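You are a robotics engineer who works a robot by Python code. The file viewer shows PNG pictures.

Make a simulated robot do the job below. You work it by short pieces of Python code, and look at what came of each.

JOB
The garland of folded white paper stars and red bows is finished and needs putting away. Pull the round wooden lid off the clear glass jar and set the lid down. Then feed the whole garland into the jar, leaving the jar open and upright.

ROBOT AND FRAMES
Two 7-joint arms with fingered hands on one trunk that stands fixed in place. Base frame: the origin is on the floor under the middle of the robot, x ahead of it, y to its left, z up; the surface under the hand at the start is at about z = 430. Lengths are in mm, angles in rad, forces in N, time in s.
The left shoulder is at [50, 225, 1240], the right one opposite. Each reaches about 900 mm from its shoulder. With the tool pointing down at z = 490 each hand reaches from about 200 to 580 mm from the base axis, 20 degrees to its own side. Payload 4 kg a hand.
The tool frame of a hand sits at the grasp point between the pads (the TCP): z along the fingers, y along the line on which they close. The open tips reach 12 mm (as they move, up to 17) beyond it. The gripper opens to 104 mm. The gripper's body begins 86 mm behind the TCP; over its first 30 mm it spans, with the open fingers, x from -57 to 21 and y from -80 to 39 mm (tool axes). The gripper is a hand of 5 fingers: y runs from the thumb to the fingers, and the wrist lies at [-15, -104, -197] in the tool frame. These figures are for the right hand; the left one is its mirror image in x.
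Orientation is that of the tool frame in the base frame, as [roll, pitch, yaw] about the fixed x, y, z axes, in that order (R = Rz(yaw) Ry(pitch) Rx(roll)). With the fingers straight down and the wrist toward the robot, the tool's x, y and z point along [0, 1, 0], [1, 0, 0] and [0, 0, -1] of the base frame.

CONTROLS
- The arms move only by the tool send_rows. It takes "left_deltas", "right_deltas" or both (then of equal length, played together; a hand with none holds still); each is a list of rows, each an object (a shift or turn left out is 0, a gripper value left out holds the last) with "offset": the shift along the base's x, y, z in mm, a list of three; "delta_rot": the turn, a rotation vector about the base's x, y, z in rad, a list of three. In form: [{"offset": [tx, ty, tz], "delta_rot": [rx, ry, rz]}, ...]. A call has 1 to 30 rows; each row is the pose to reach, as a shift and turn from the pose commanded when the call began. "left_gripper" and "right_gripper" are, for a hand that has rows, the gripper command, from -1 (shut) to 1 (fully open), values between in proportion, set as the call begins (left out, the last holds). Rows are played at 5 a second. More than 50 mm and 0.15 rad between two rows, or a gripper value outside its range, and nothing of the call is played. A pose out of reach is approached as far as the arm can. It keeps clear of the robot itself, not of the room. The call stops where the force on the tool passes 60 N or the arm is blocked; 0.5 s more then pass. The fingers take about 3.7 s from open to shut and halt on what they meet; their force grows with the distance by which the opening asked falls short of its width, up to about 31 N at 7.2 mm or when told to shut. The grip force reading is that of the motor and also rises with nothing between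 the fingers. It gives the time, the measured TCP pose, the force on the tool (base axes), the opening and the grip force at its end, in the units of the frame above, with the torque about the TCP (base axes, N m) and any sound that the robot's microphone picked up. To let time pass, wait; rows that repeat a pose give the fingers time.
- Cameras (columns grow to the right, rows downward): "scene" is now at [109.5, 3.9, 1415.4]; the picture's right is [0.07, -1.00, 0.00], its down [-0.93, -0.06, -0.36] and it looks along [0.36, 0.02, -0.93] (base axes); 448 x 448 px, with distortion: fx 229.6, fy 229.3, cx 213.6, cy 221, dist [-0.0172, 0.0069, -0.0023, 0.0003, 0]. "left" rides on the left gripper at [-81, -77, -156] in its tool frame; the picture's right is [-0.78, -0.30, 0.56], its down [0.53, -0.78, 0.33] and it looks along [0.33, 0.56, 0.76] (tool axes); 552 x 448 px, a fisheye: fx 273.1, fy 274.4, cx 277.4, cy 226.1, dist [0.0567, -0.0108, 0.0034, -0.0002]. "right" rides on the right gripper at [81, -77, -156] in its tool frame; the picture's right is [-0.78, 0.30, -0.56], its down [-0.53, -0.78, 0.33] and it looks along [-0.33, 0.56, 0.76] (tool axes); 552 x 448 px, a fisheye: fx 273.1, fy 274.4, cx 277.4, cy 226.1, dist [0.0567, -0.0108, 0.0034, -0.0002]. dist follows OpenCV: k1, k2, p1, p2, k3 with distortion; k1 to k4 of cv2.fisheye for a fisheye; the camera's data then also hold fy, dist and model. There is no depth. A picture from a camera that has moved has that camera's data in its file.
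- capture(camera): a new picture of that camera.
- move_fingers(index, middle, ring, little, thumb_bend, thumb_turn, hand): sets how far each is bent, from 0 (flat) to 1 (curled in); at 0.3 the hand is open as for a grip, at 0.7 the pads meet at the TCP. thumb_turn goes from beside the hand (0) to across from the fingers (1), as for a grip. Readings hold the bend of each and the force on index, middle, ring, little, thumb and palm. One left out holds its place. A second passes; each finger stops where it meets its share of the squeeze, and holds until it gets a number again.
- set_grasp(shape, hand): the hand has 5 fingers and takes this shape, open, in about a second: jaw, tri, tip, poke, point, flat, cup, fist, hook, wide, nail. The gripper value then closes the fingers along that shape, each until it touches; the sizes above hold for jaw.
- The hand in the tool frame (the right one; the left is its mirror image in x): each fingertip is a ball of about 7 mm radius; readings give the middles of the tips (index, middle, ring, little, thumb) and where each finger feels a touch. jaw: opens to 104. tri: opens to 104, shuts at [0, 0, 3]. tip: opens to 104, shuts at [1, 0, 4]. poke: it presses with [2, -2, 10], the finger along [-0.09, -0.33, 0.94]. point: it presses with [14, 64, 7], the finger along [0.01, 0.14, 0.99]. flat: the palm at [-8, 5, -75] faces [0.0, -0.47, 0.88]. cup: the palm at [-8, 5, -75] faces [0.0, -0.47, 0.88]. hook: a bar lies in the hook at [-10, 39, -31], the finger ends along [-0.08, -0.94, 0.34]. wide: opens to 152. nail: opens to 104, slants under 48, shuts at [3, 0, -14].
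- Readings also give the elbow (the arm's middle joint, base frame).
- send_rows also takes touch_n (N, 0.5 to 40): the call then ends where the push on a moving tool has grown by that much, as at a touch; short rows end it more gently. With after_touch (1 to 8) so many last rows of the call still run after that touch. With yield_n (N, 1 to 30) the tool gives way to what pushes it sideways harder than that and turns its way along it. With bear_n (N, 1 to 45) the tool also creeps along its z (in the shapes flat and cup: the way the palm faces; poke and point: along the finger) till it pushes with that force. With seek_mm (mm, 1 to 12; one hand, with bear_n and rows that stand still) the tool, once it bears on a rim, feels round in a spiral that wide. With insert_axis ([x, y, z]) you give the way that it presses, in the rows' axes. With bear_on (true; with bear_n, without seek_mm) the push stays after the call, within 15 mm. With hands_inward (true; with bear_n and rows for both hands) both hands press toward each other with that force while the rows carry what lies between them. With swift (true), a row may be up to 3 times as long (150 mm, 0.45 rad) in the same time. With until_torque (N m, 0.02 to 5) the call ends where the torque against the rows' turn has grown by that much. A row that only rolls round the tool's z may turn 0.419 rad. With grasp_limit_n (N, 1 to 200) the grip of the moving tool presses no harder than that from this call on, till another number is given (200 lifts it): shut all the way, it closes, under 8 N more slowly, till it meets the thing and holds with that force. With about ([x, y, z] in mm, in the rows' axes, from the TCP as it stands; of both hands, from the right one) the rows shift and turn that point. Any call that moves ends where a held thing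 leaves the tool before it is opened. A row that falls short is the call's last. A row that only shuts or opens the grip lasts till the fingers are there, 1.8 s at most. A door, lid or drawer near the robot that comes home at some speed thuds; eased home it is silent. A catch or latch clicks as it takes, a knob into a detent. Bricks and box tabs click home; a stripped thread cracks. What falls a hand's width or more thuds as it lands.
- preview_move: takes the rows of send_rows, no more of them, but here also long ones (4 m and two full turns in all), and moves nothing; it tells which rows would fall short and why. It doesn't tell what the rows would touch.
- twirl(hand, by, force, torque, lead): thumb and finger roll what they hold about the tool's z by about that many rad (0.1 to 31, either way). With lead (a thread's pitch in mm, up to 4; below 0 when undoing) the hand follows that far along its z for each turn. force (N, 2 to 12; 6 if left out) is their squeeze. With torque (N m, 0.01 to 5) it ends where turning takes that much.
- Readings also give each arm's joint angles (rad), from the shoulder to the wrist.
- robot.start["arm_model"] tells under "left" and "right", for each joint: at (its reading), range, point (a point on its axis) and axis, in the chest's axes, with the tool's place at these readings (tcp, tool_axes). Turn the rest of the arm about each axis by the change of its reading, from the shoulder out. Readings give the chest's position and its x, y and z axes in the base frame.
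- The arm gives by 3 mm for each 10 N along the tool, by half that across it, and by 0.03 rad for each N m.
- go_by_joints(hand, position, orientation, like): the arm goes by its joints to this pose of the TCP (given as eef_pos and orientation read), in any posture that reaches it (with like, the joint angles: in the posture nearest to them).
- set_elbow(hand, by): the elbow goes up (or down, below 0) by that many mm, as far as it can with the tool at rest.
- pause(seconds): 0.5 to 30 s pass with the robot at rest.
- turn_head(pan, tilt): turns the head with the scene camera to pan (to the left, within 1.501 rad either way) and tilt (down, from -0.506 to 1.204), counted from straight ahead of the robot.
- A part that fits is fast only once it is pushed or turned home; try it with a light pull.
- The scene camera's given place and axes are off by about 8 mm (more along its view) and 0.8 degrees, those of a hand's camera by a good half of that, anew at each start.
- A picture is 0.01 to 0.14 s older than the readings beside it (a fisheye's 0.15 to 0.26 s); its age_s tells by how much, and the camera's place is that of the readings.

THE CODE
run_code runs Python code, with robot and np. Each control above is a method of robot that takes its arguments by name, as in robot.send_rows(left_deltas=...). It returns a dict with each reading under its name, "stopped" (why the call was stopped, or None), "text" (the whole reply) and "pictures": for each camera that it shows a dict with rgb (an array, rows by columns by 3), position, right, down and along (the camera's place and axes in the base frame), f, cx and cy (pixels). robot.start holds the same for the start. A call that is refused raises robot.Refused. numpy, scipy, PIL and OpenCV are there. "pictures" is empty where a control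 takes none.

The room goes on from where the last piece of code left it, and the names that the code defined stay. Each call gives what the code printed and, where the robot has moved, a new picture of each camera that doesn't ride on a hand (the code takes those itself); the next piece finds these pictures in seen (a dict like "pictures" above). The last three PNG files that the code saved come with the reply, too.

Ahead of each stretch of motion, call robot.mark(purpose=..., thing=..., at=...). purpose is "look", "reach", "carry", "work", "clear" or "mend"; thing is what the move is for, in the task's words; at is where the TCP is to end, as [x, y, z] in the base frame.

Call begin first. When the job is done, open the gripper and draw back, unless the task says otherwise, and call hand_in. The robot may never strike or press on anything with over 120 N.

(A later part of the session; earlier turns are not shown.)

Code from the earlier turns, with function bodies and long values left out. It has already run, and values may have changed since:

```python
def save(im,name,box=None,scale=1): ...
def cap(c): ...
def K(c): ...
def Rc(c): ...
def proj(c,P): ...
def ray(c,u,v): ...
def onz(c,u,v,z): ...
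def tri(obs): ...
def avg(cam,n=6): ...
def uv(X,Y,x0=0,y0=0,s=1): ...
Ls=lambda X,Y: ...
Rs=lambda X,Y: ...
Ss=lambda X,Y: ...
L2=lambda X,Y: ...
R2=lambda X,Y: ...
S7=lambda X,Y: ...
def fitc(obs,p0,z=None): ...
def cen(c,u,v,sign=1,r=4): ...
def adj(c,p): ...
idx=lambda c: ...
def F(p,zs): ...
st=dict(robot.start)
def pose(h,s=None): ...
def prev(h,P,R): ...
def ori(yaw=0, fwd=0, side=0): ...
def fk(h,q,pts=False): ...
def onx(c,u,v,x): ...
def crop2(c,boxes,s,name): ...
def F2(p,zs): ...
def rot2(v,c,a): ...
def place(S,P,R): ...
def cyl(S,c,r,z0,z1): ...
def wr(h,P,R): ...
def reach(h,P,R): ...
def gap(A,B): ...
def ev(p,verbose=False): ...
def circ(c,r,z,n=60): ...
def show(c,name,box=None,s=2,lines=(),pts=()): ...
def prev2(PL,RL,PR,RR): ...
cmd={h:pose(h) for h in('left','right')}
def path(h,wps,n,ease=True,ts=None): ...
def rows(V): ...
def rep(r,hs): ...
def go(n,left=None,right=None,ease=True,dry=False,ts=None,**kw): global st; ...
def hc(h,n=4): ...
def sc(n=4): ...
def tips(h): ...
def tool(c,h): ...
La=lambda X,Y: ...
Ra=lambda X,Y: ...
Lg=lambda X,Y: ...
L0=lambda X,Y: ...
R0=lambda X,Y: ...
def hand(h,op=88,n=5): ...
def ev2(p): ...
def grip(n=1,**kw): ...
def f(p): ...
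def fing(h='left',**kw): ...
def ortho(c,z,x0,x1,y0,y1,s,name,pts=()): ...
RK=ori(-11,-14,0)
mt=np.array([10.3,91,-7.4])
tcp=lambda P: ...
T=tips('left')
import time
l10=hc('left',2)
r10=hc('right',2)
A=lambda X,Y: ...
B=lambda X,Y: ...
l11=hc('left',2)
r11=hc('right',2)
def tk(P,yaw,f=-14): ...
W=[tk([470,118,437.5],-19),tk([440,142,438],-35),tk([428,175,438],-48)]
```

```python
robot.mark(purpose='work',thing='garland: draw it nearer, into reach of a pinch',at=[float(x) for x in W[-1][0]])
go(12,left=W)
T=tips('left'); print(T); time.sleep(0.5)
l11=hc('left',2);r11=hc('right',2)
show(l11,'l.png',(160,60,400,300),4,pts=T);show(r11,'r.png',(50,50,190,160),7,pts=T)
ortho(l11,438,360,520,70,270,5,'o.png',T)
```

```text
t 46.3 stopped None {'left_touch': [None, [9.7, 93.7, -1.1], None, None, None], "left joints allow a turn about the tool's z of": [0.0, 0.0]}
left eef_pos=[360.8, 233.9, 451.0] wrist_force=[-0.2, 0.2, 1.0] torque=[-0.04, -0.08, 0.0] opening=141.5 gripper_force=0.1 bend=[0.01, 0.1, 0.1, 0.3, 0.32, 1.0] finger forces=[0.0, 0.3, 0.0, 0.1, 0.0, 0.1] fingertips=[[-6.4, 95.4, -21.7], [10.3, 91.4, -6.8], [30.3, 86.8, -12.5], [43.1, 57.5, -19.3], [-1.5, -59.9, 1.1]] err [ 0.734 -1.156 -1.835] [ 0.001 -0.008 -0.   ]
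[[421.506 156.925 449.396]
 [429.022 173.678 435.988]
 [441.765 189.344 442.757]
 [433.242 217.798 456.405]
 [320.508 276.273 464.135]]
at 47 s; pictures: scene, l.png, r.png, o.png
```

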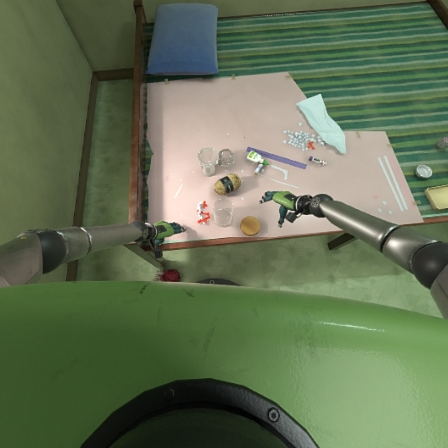

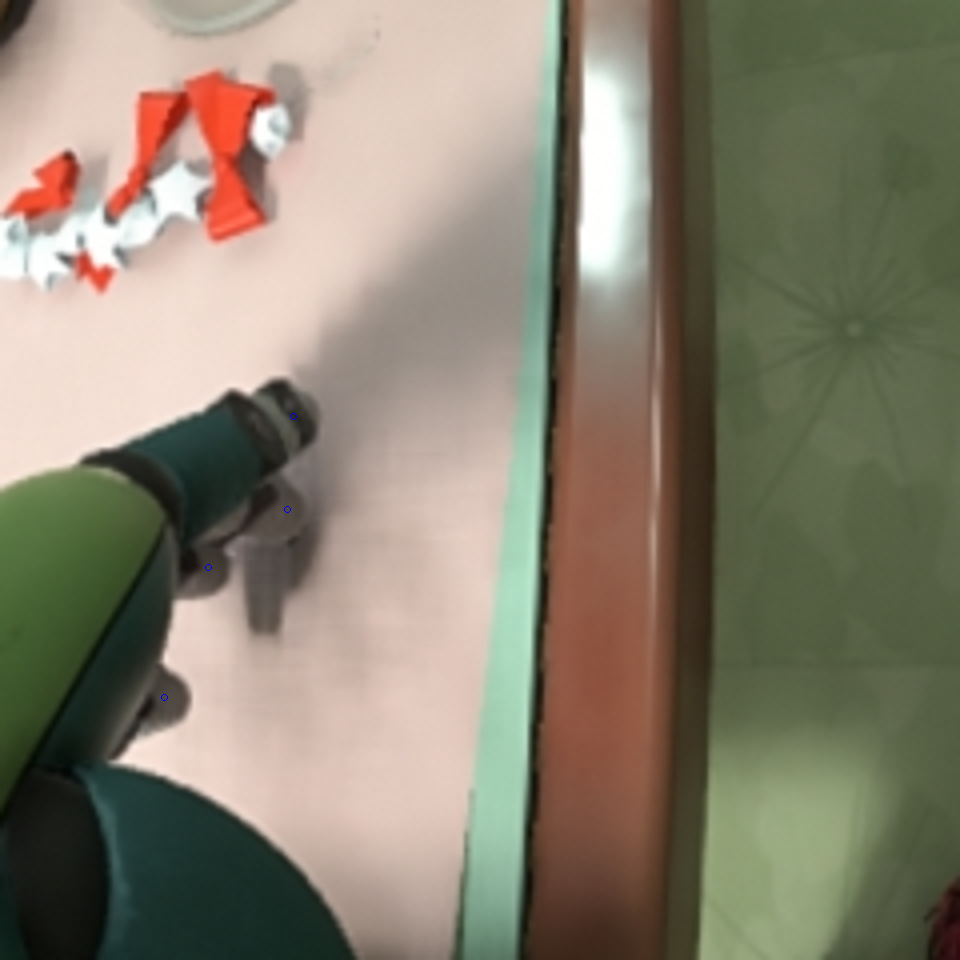

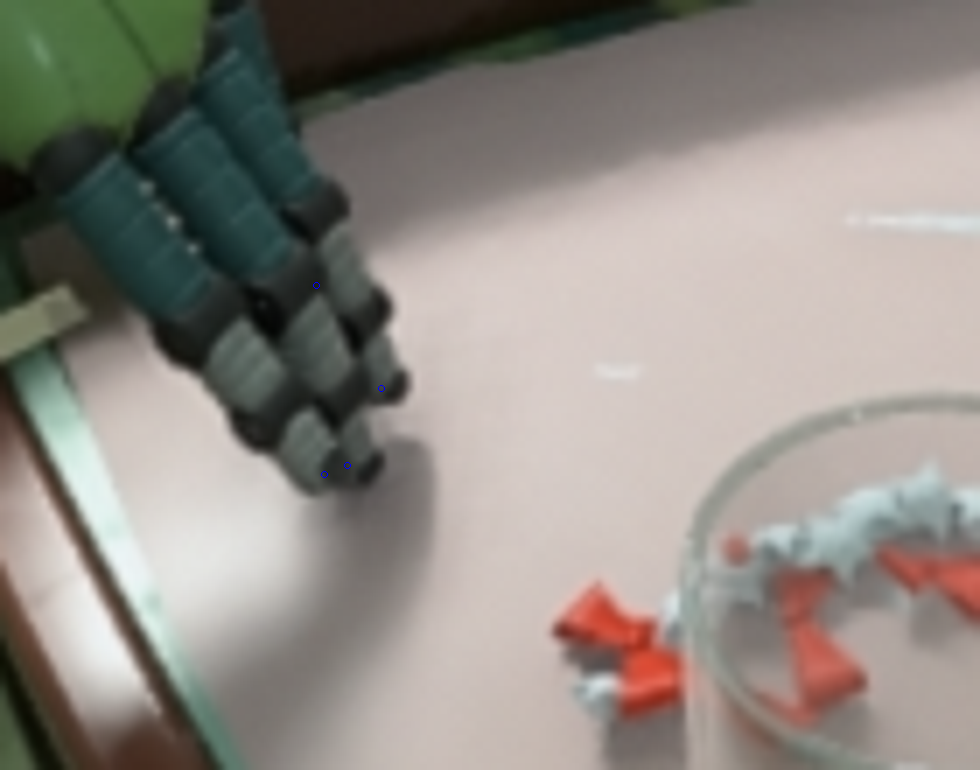

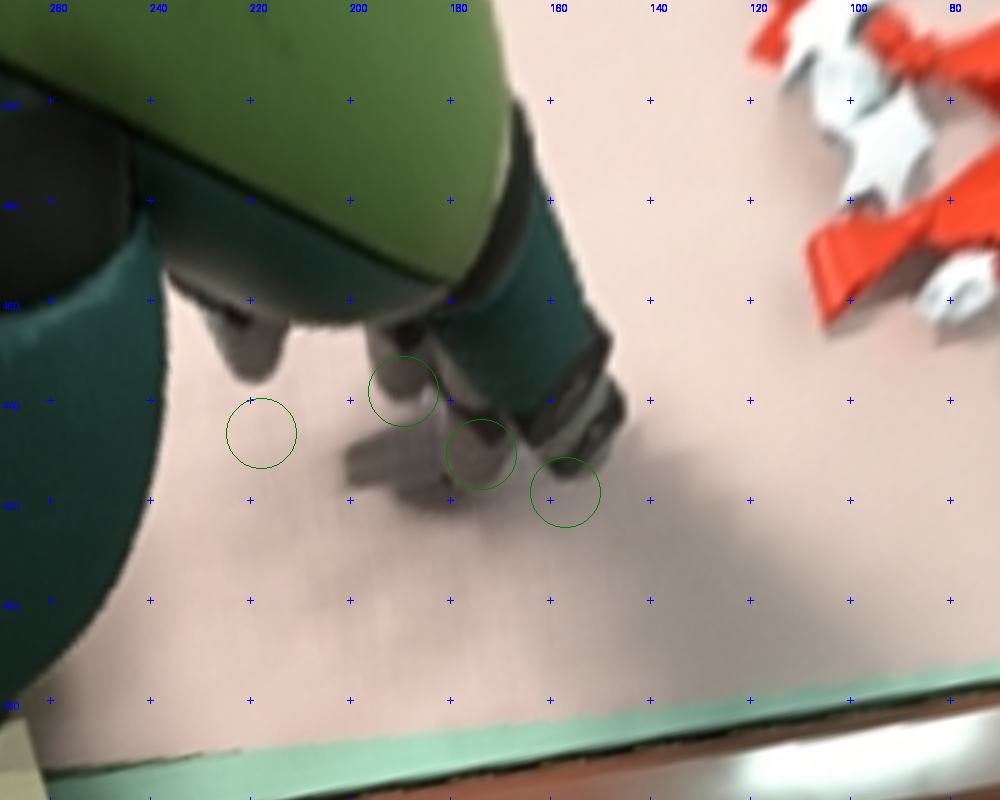

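```python
l12=hc('left',4);r12=hc('right',4)
ortho(l12,438,390,590,10,190,5,'o.png',T)
ortho(r12,438,390,590,10,190,5,'o2.png',T)
show(l12,'l.png',(120,40,280,160),7)
```

```text
at 50 s; pictures: o.png, o2.png, l.png
```

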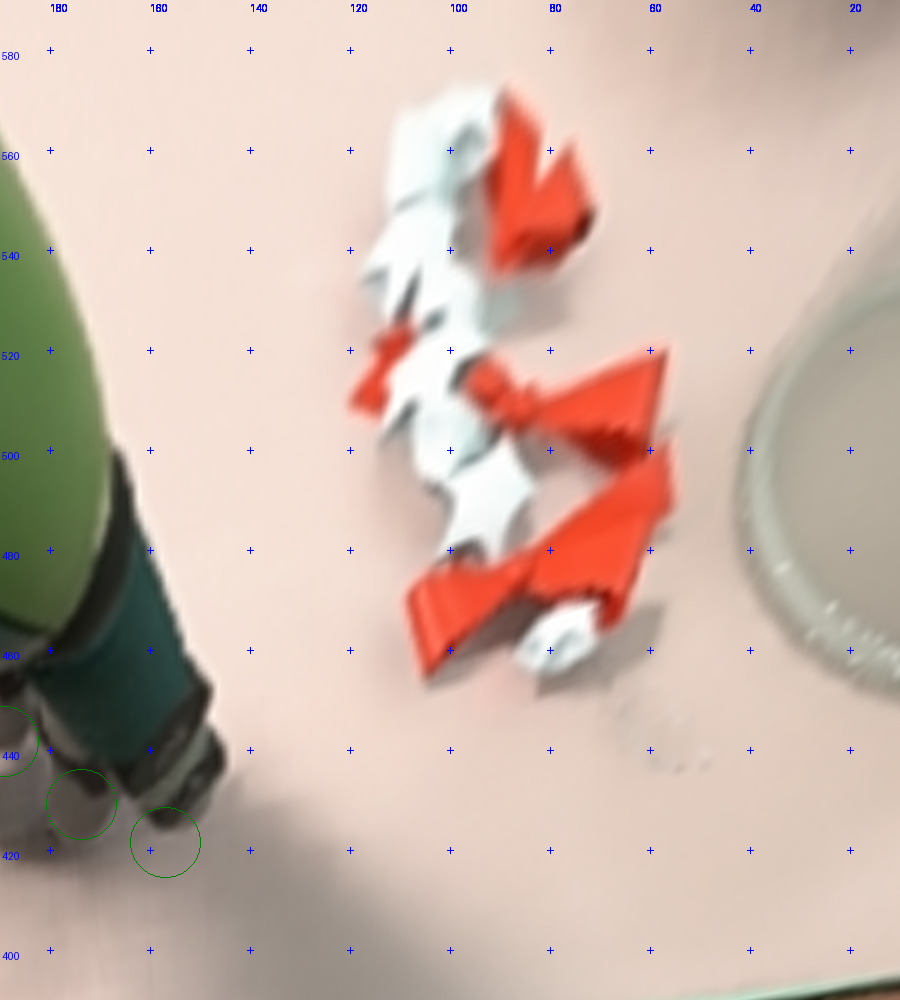

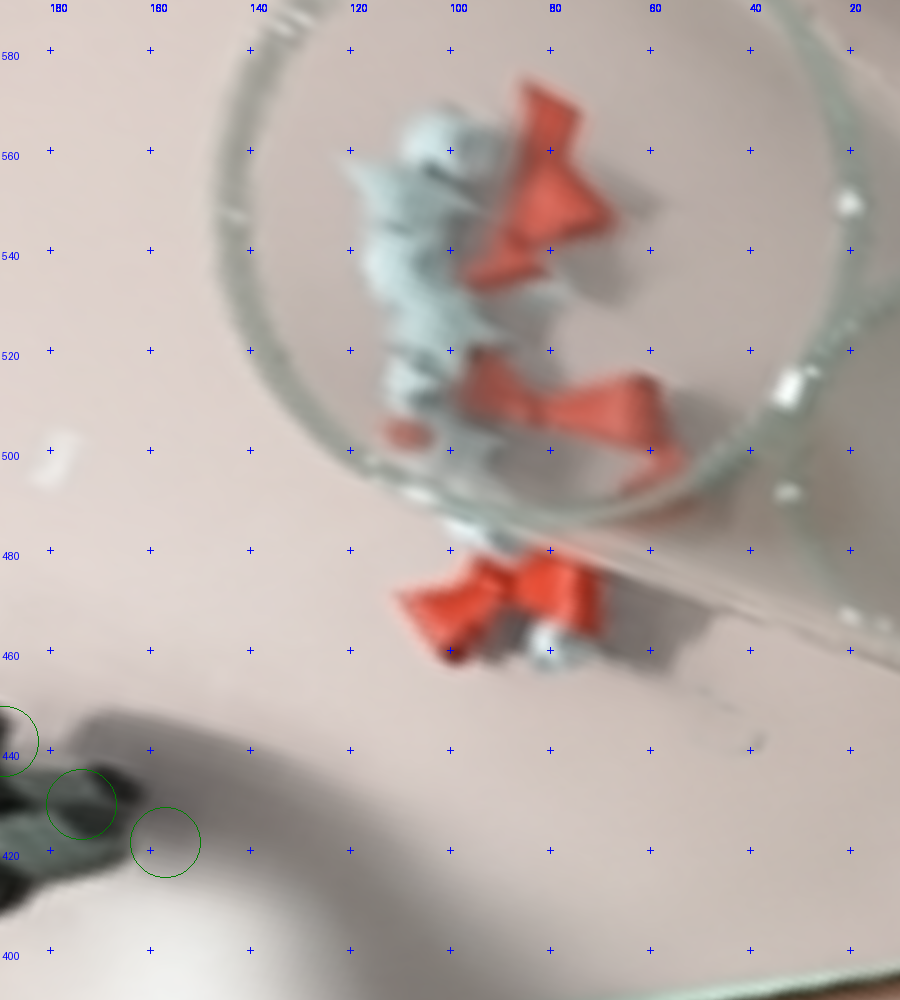

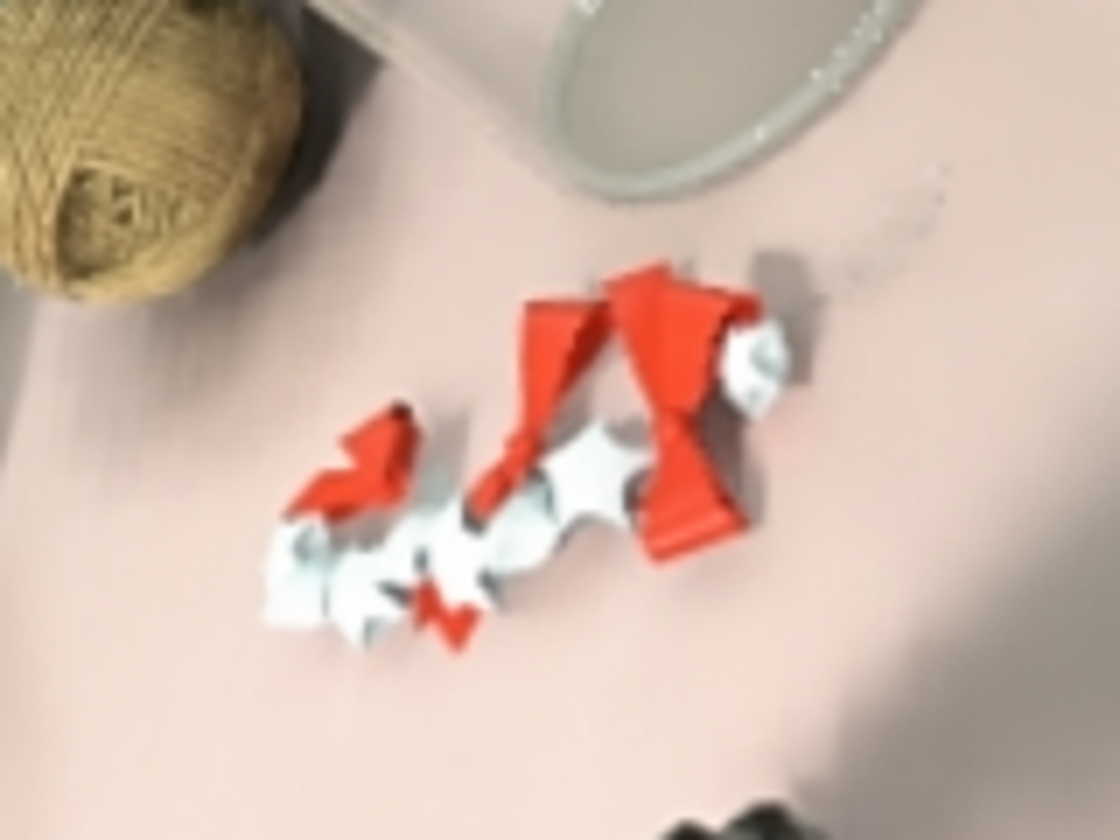

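```python
W=[tk([432,165,456],-45),tk([462,110,466],-26),tk([475,87,460],-18)]
robot.mark(purpose='mend',thing='garland: it slipped, pin its end bow and draw it nearer',at=[float(x) for x in W[-1][0]])
go(9,left=W)
T=tips('left'); print(T)
l13=hc('left',2);r13=hc('right',2)
show(l13,'l.png',(160,80,360,280),5,pts=[*T,[475,87,441]])
ortho(l13,440,420,580,10,170,5,'o.png',T)
```

```text
t 51.8 stopped None {"left joints allow a turn about the tool's z of": [0.349, -0.873]}
left eef_pos=[387.9, 104.2, 474.3] wrist_force=[0.1, 0.2, -0.7] torque=[0.02, 0.02, 0.01] opening=141.4 gripper_force=0.1 bend=[0.01, 0.1, 0.1, 0.3, 0.33, 1.0] finger forces=[0.0, 0.1, 0.0, 0.0, 0.0, 0.0] fingertips=[[-6.4, 95.4, -21.7], [11.3, 91.9, -8.0], [30.3, 86.8, -12.5], [43.1, 57.5, -19.3], [-1.5, -59.9, 1.1]] err [ 1.761 -0.843 -0.535] [ 0.002  0.001 -0.005]
[[478.78   67.47  472.141]
 [477.949  86.409 459.739]
 [480.241 105.649 465.382]
 [458.826 126.167 479.127]
 [331.992 121.045 487.794]]
at 52 s; pictures: scene, l.png, o.png
```

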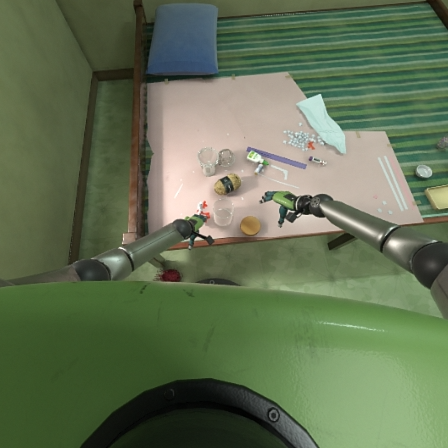

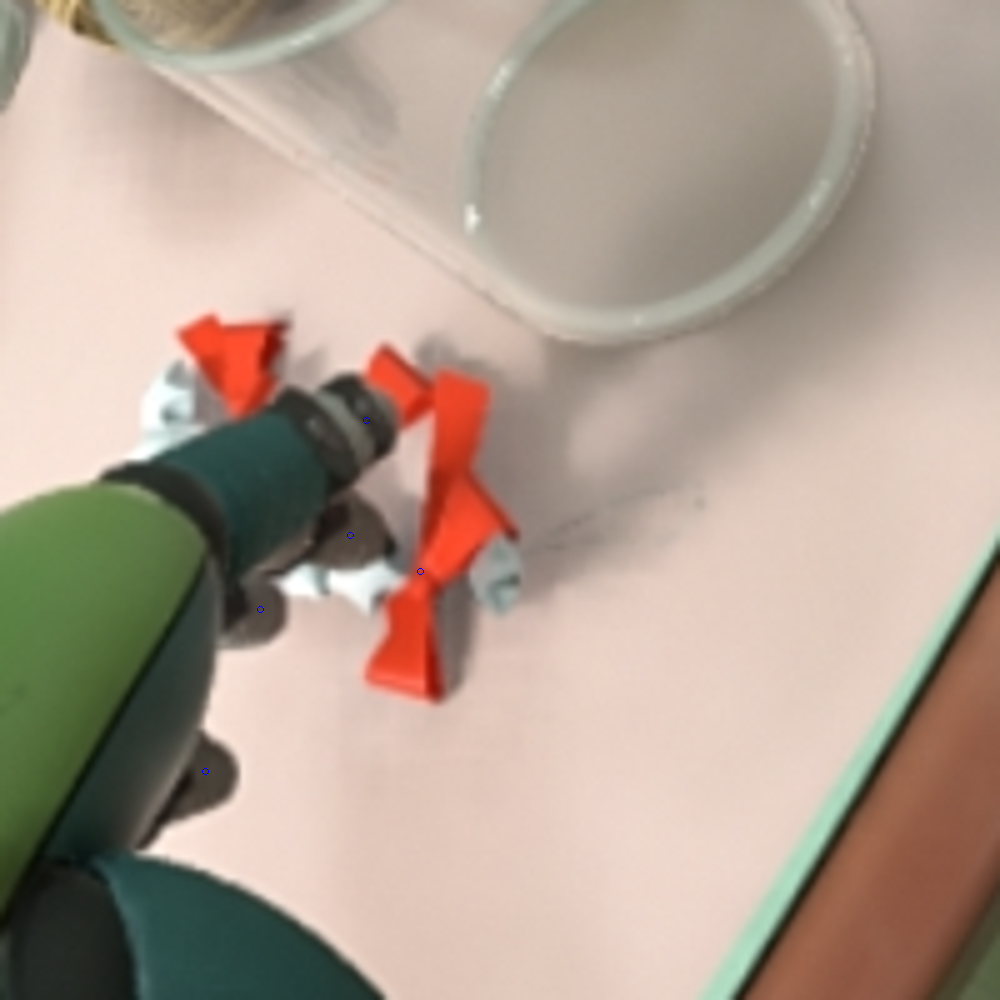

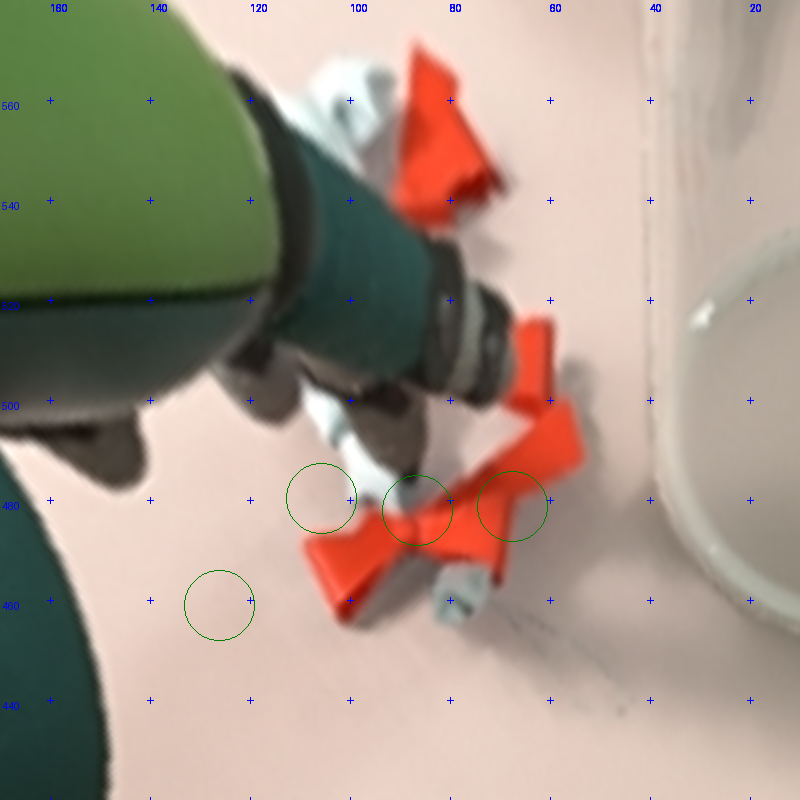

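```python
r=go(10,left=[tk([474,87.3,452],-18),tk([473.5,87.3,440],-18)],ease=False,touch_n=1.8)
T=tips('left'); print(T); time.sleep(0.3)
l14=hc('left',2);r14=hc('right',2)
show(l14,'l.png',(160,80,360,280),5,pts=T);show(r14,'r.png',(90,60,230,170),7,pts=T)
```

```text
t 56.6 stopped stopped in row 10 (left hand): the force on the tool changed by as much as was asked; the commanded pose now lies on the row's line, as far along as the tool got {'left_touch': [None, [13.4, 95.7, -2.5], None, None, None], "left joints allow a turn about the tool's z of": [0.175, -0.873], 'stopped in row 10 (left hand)': "the force on the tool changed by as much as was asked; the commanded pose now lies on the row's line, as far along as the tool got"}
left eef_pos=[385.9, 103.9, 459.7] wrist_force=[0.1, -0.2, 1.0] torque=[-0.04, -0.09, -0.02] opening=141.4 gripper_force=0.6 bend=[0.01, 0.1, 0.1, 0.3, 0.33, 1.0] finger forces=[0.0, 1.0, 0.0, 0.0, 0.1, 0.0] fingertips=[[-6.4, 95.4, -21.7], [11.0, 91.7, -6.6], [30.3, 86.8, -12.5], [43.1, 57.5, -19.3], [-1.5, -59.9, 1.1]] err [0. 0. 0.] [0. 0. 0.]
[[477.079  67.896 457.926]
 [475.553  86.705 444.202]
 [478.263 106.084 451.161]
 [456.628 126.435 464.812]
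 [329.805 120.301 472.958]]
at 57 s; pictures: scene, l.png, r.png
```

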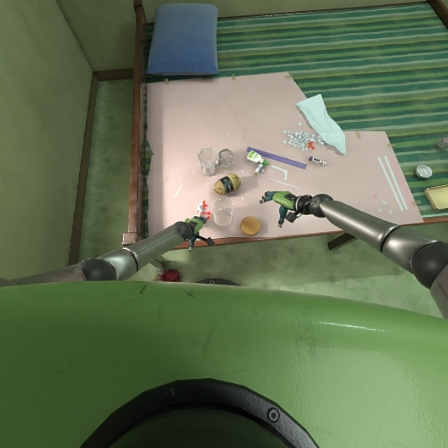

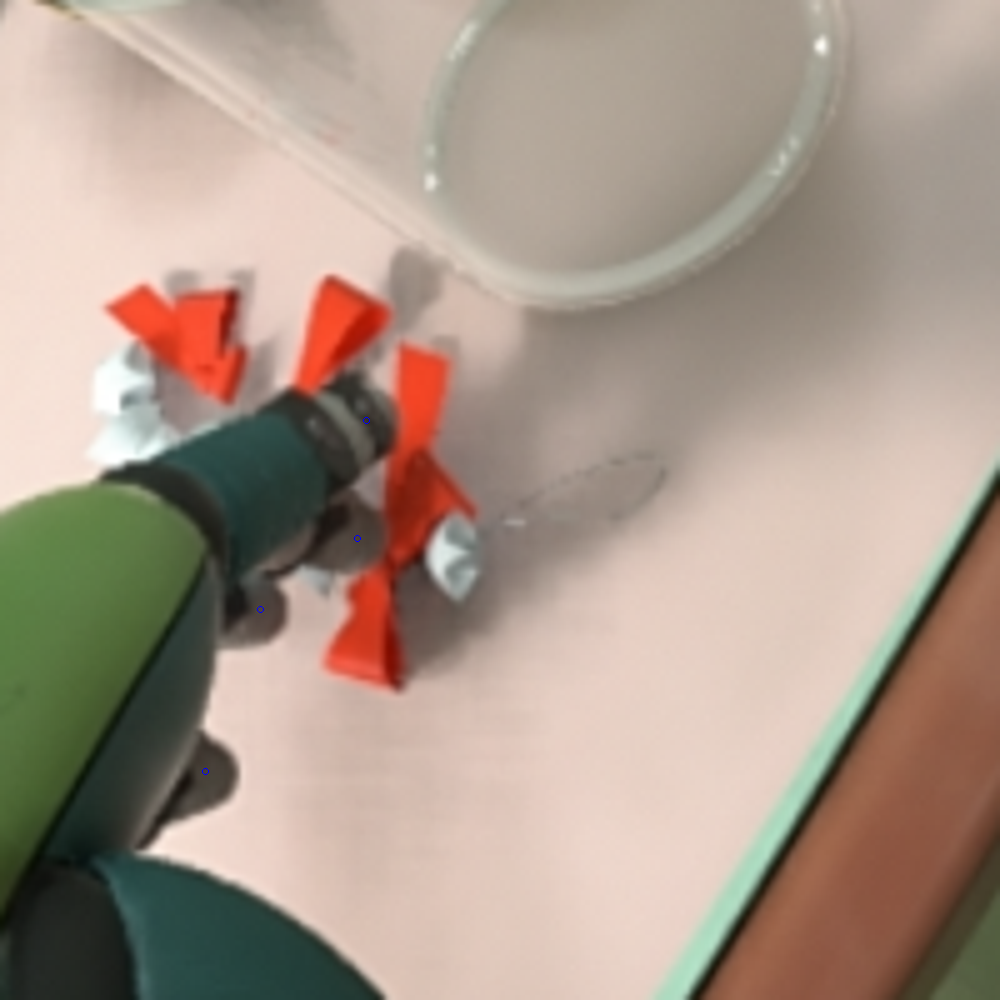

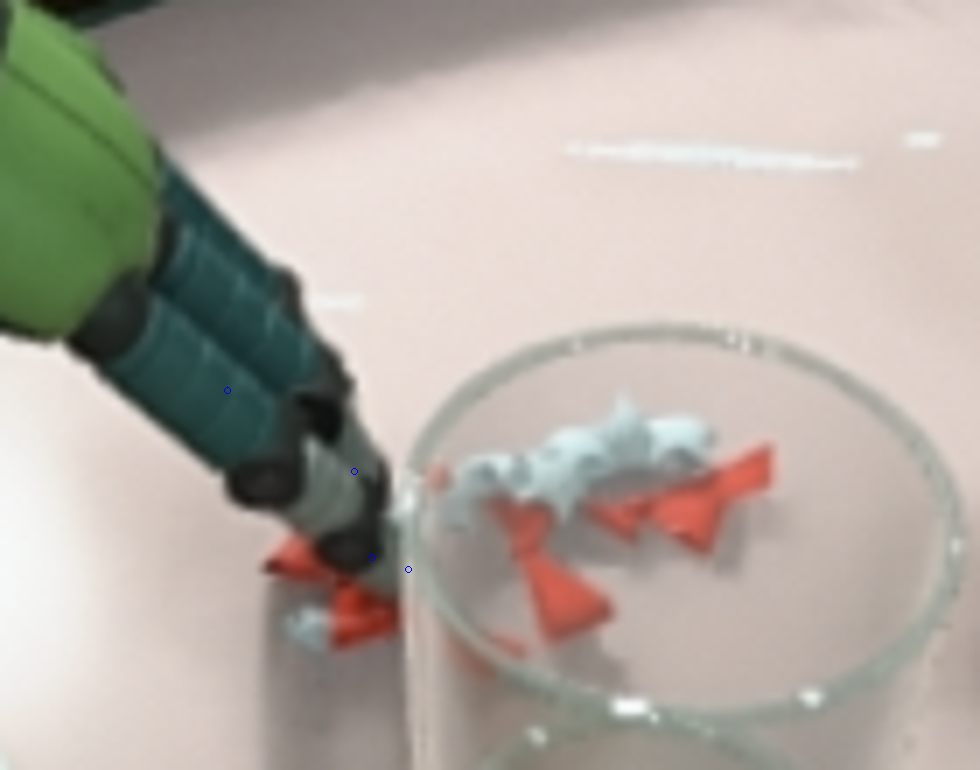

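```python
cmd['left']=(cmd['left'][0],cmd['left'][1])
r=go(8,left=[tk([458,97,444.5],-18),tk([438,125,444.5],-20)],bear_n=1.5)
T=tips('left'); print(T); time.sleep(0.3)
l15=hc('left',2);r15=hc('right',2)
show(l15,'l.png',(140,80,360,280),5,pts=T);show(r15,'r.png',(70,60,210,170),7,pts=T)
ortho(l15,438,380,560,30,210,5,'o.png',T)
```

```text
t 63.3 stopped None {"left joints allow a turn about the tool's z of": [0.175, -1.222]}
left eef_pos=[348.1, 147.3, 458.0] wrist_force=[-0.4, -0.4, -0.3] torque=[-0.02, -0.02, -0.02] opening=141.4 gripper_force=0.0 bend=[0.01, 0.09, 0.1, 0.3, 0.33, 1.0] finger forces=[0.0, 0.0, 0.0, 0.0, 0.1, 0.0] fingertips=[[-6.4, 95.4, -21.7], [12.3, 92.7, -8.2], [30.3, 86.8, -12.5], [43.1, 57.5, -19.3], [-1.5, -59.9, 1.1]] err [0. 0. 0.] [0. 0. 0.]
[[437.797 107.768 455.848]
 [438.666 127.37  443.428]
 [440.439 145.878 449.051]
 [419.674 167.063 462.784]
 [292.746 165.882 471.495]]
at 64 s; pictures: scene, l.png, r.png, o.png
```

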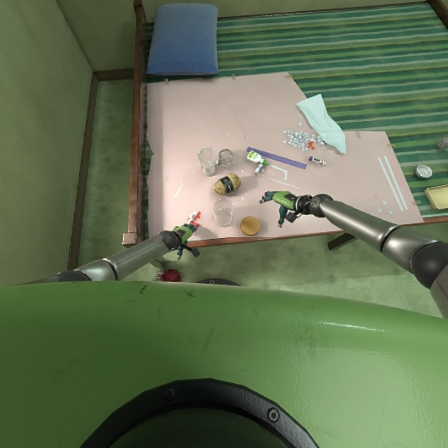

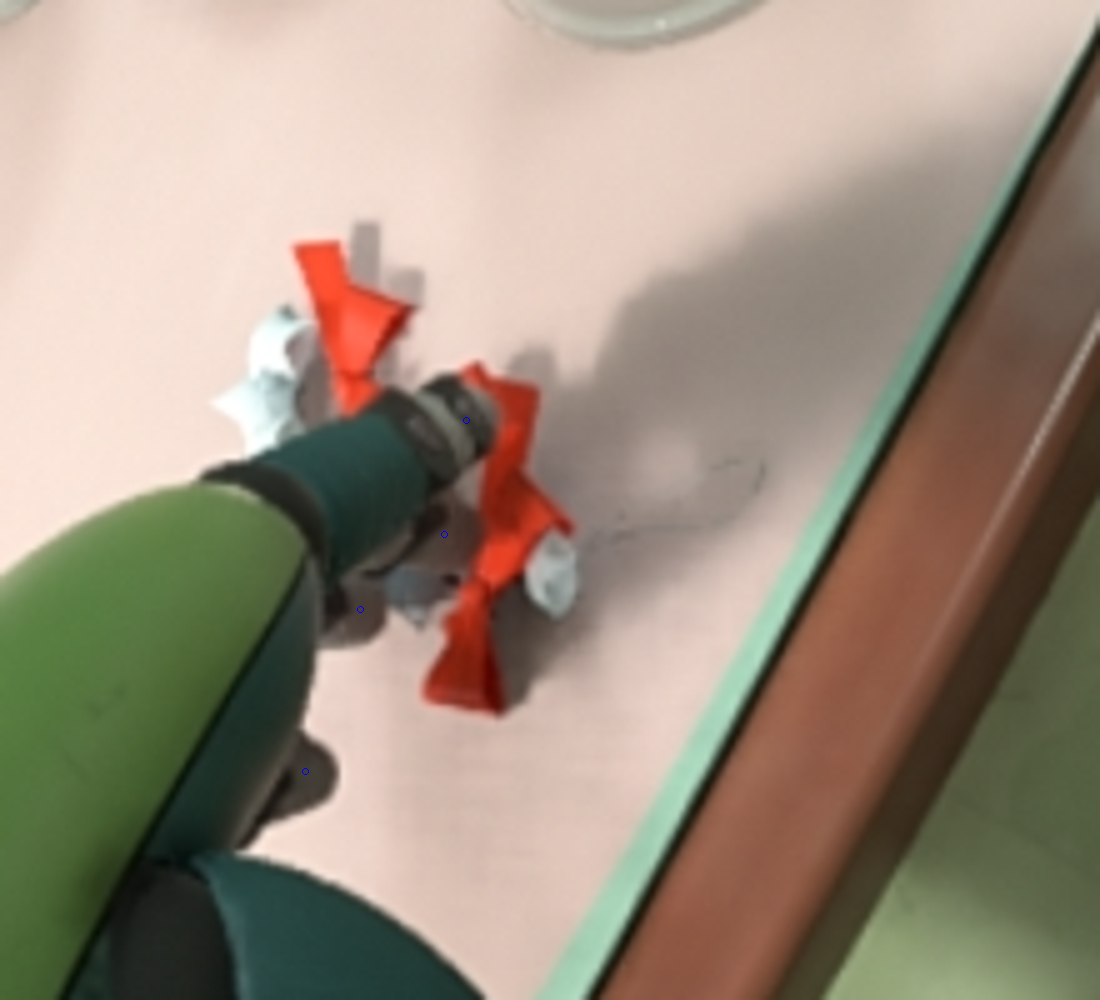

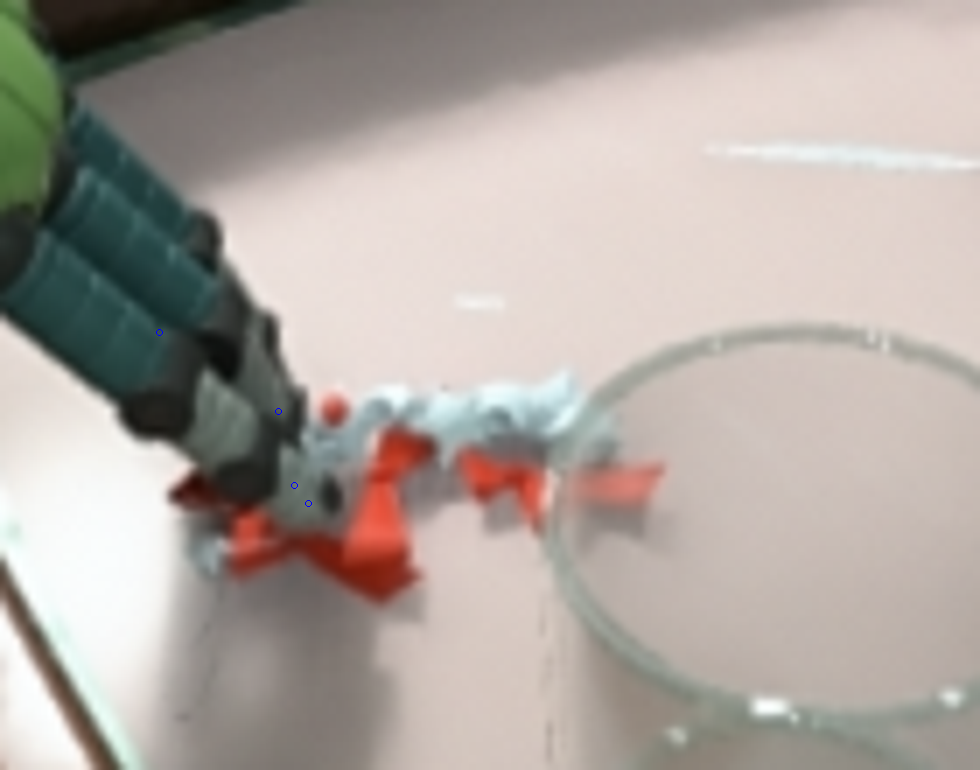

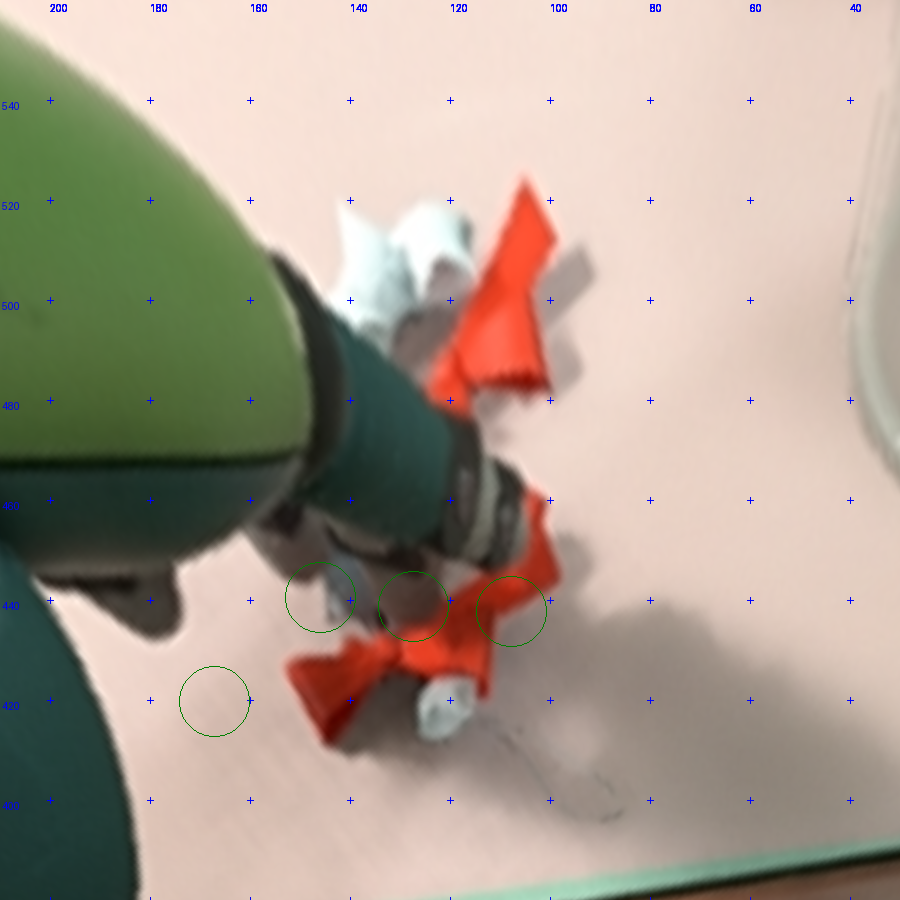

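```python
r=go(9,left=[tk([428,165,443],-26),tk([422,213,443],-34)])
T=tips('left'); print(T); time.sleep(0.3)
l16=hc('left',2);r16=hc('right',2)
show(l16,'l.png',(140,80,360,280),5,pts=T);show(r16,'r.png',(60,50,200,160),7,pts=T)
ortho(l16,438,360,540,100,280,5,'o.png',T)
```

```text
t 68.3 stopped None {"left joints allow a turn about the tool's z of": [0.0, -2.094]}
left eef_pos=[342.2, 254.6, 459.3] wrist_force=[0.6, -0.3, 0.2] torque=[-0.01, -0.01, -0.01] opening=141.5 gripper_force=0.1 bend=[0.01, 0.1, 0.1, 0.3, 0.32, 1.0] finger forces=[0.0, 0.1, 0.1, 0.1, 0.1, 0.0] fingertips=[[-6.4, 95.4, -21.7], [11.5, 91.1, -7.1], [30.3, 86.8, -12.5], [43.1, 57.5, -19.3], [-1.5, -59.9, 1.1]] err [ 0.645 -0.237  1.465] [ 0.003  0.001 -0.002]
[[419.57  194.418 457.044]
 [423.228 213.595 443.971]
 [431.41  230.746 450.295]
 [416.434 256.331 464.067]
 [293.041 286.084 472.852]]
at 69 s; pictures: scene, l.png, r.png, o.png
```

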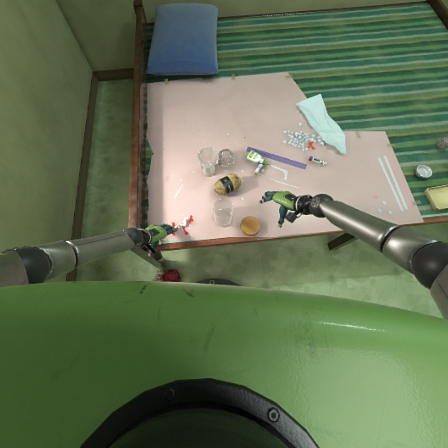

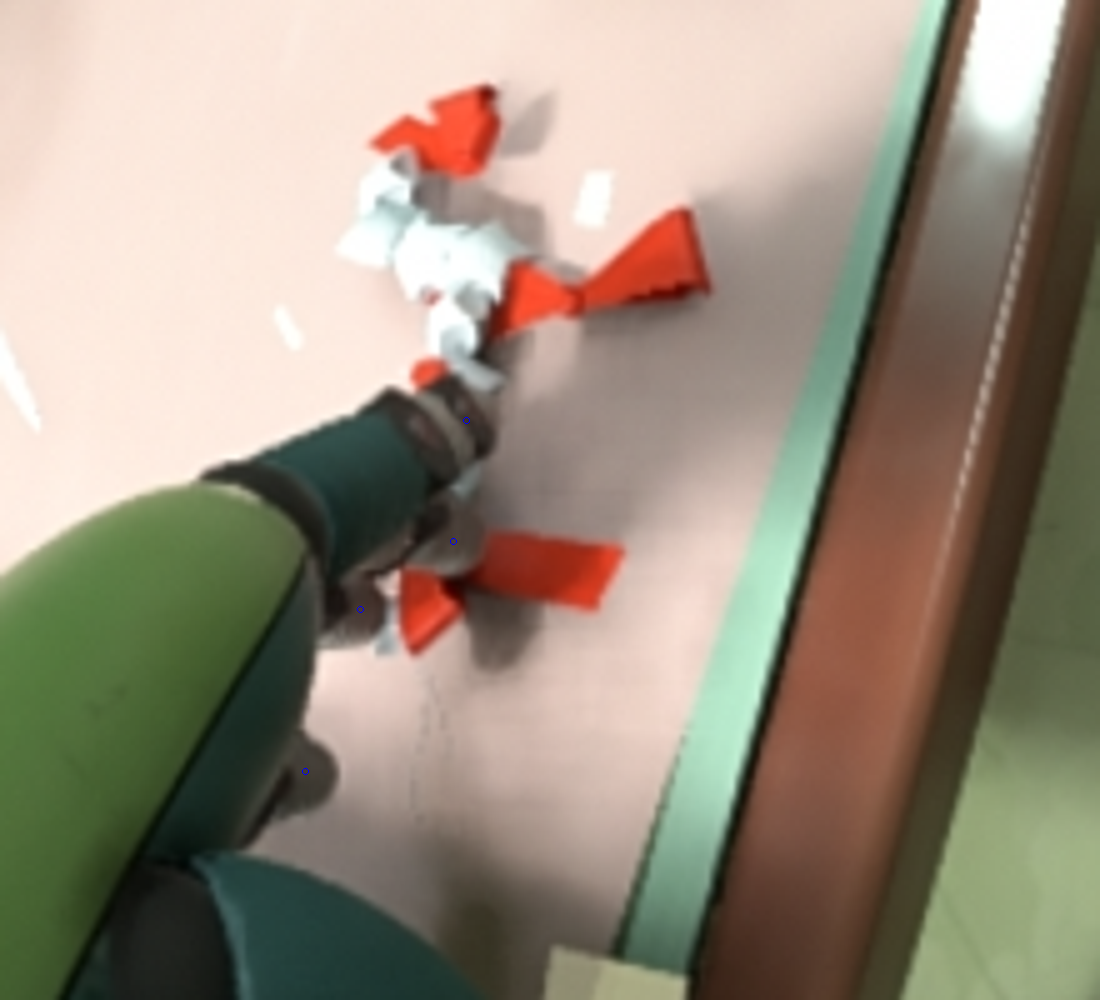

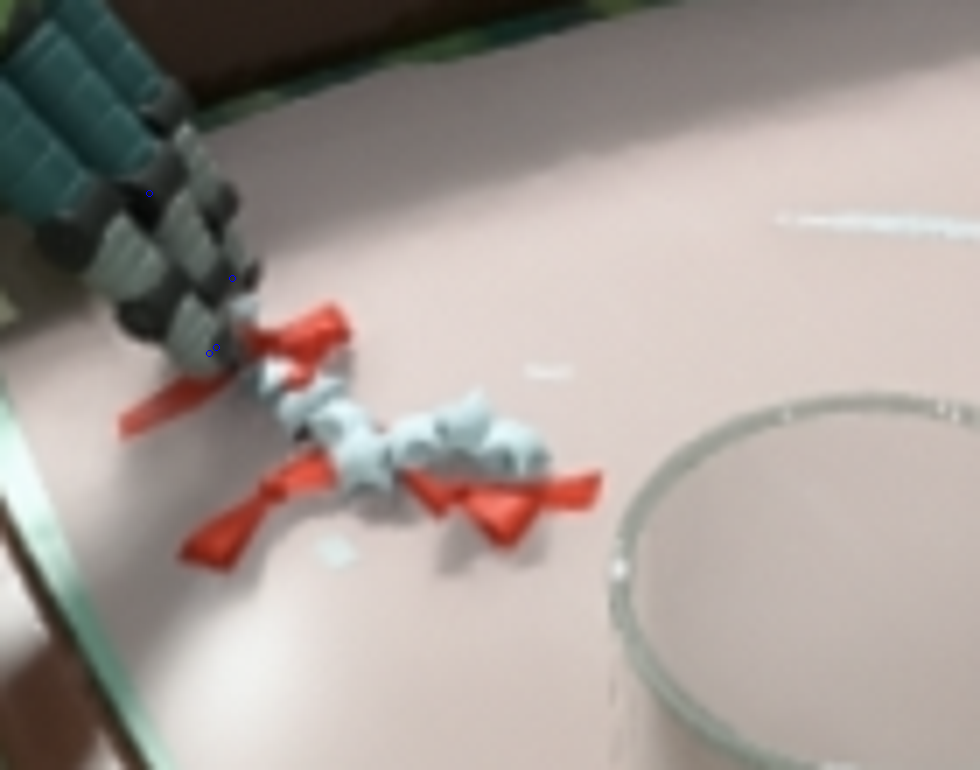

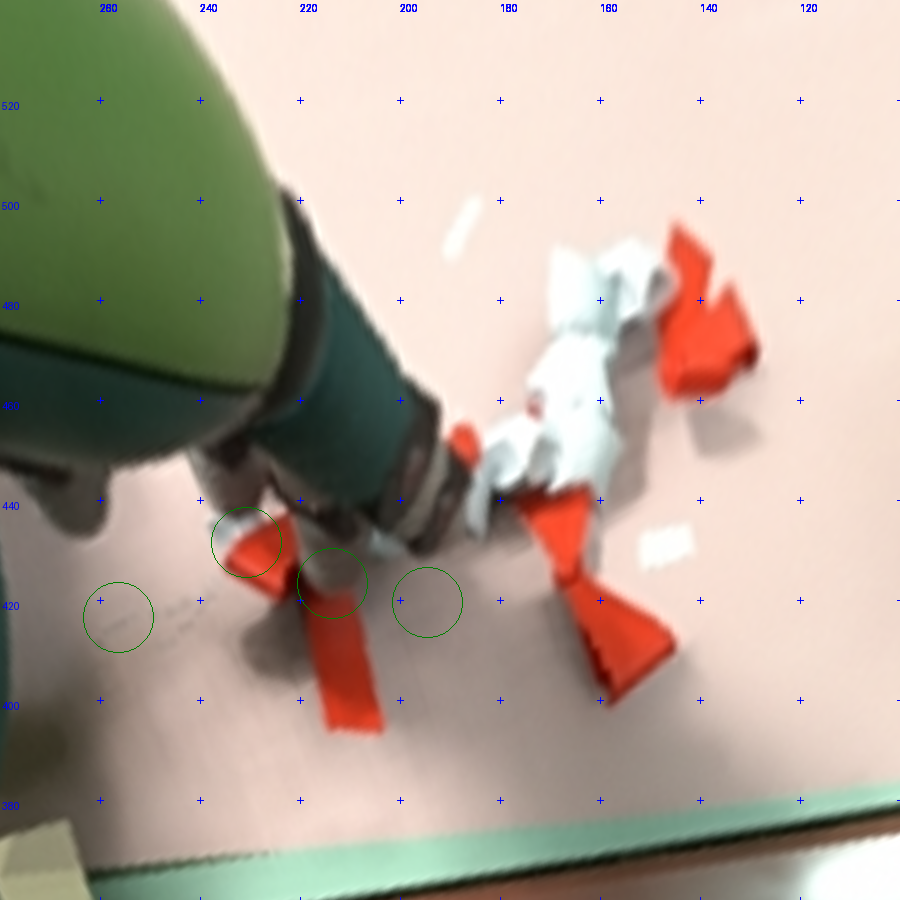

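```python
robot.mark(purpose='reach',thing='garland: the star next to its end bow',at=[436,203,441])
RG=ori(8,0,0)
r=go(9,left=[tk([422,211,468],-33),([415,212,490],ori(-2,-3,0))],ts=[0.3,1])
r=robot.set_grasp(shape='tip',hand='left'); st.update(r); rep(r,['left'])
r=go(5,left=[([435,204,478],RG)],left_gripper=-0.15,grasp_limit_n=6)
T=tips('left'); print(T); time.sleep(1.2)
l17=hc('left',2);r17=hc('right',2)
show(l17,'l.png',(160,80,400,340),4,pts=T);show(r17,'r.png',(60,50,200,160),7,pts=T)
ortho(l17,437,360,540,100,280,5,'o.png',T)
```

```text
t 71.3 stopped None {"left joints allow a turn about the tool's z of": [0.524, -1.047]}
left eef_pos=[417.3, 212.6, 490.8] wrist_force=[0.3, 0.1, -0.2] torque=[-0.01, -0.04, -0.02] opening=141.5 gripper_force=0.0 bend=[0.01, 0.1, 0.1, 0.3, 0.32, 1.0] finger forces=[0.0, 0.1, 0.0, 0.1, 0.0, 0.1] fingertips=[[-6.4, 95.4, -21.7], [11.5, 91.1, -7.1], [30.3, 86.8, -12.5], [43.1, 57.5, -19.3], [-1.5, -59.9, 1.1]] err [2.3 0.6 0.8] [-0.001  0.007  0.003]
t 72.2 stopped None {}
left eef_pos=[417.3, 212.5, 490.9] wrist_force=[0.7, -0.9, 0.7] torque=[0.02, 0.0, 0.02] opening=97.6 gripper_force=0.1 bend=[0.3, 0.92, 0.92, 0.93, 0.36, 0.97] finger forces=[0.1, 0.1, 0.1, 0.0, 0.0, 0.0] fingertips=[[-0.3, 58.3, 1.6], [9.4, -3.3, -44.7], [24.5, -6.6, -49.8], [36.2, -8.6, -57.3], [-1.6, -59.9, 0.7]] err [2.3 0.5 0.9] [0.001 0.006 0.001]
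t 73.8 stopped None {"left joints allow a turn about the tool's z of": [1.396, -0.698]}
left eef_pos=[436.1, 203.9, 477.9] wrist_force=[0.3, 0.0, 1.0] torque=[0.01, 0.01, -0.01] opening=44.7 gripper_force=0.0 bend=[0.53, 0.93, 0.95, 0.96, 0.53, 1.0] finger forces=[0.0, 0.0, 0.0, 0.0, 0.0, 0.0] fingertips=[[-0.4, 29.4, 3.2], [8.3, -3.0, -46.5], [24.9, -7.1, -54.8], [35.9, -7.7, -62.2], [0.1, -31.1, 3.5]] err [ 1.1 -0.1 -0.1] [ 0.002  0.005 -0.002]
[[465.262 207.533 474.564]
 [432.224 211.603 524.438]
 [425.933 227.466 532.806]
 [423.871 238.263 540.242]
 [405.262 199.753 474.543]]
at 75 s; pictures: scene, l.png, r.png, o.png
```

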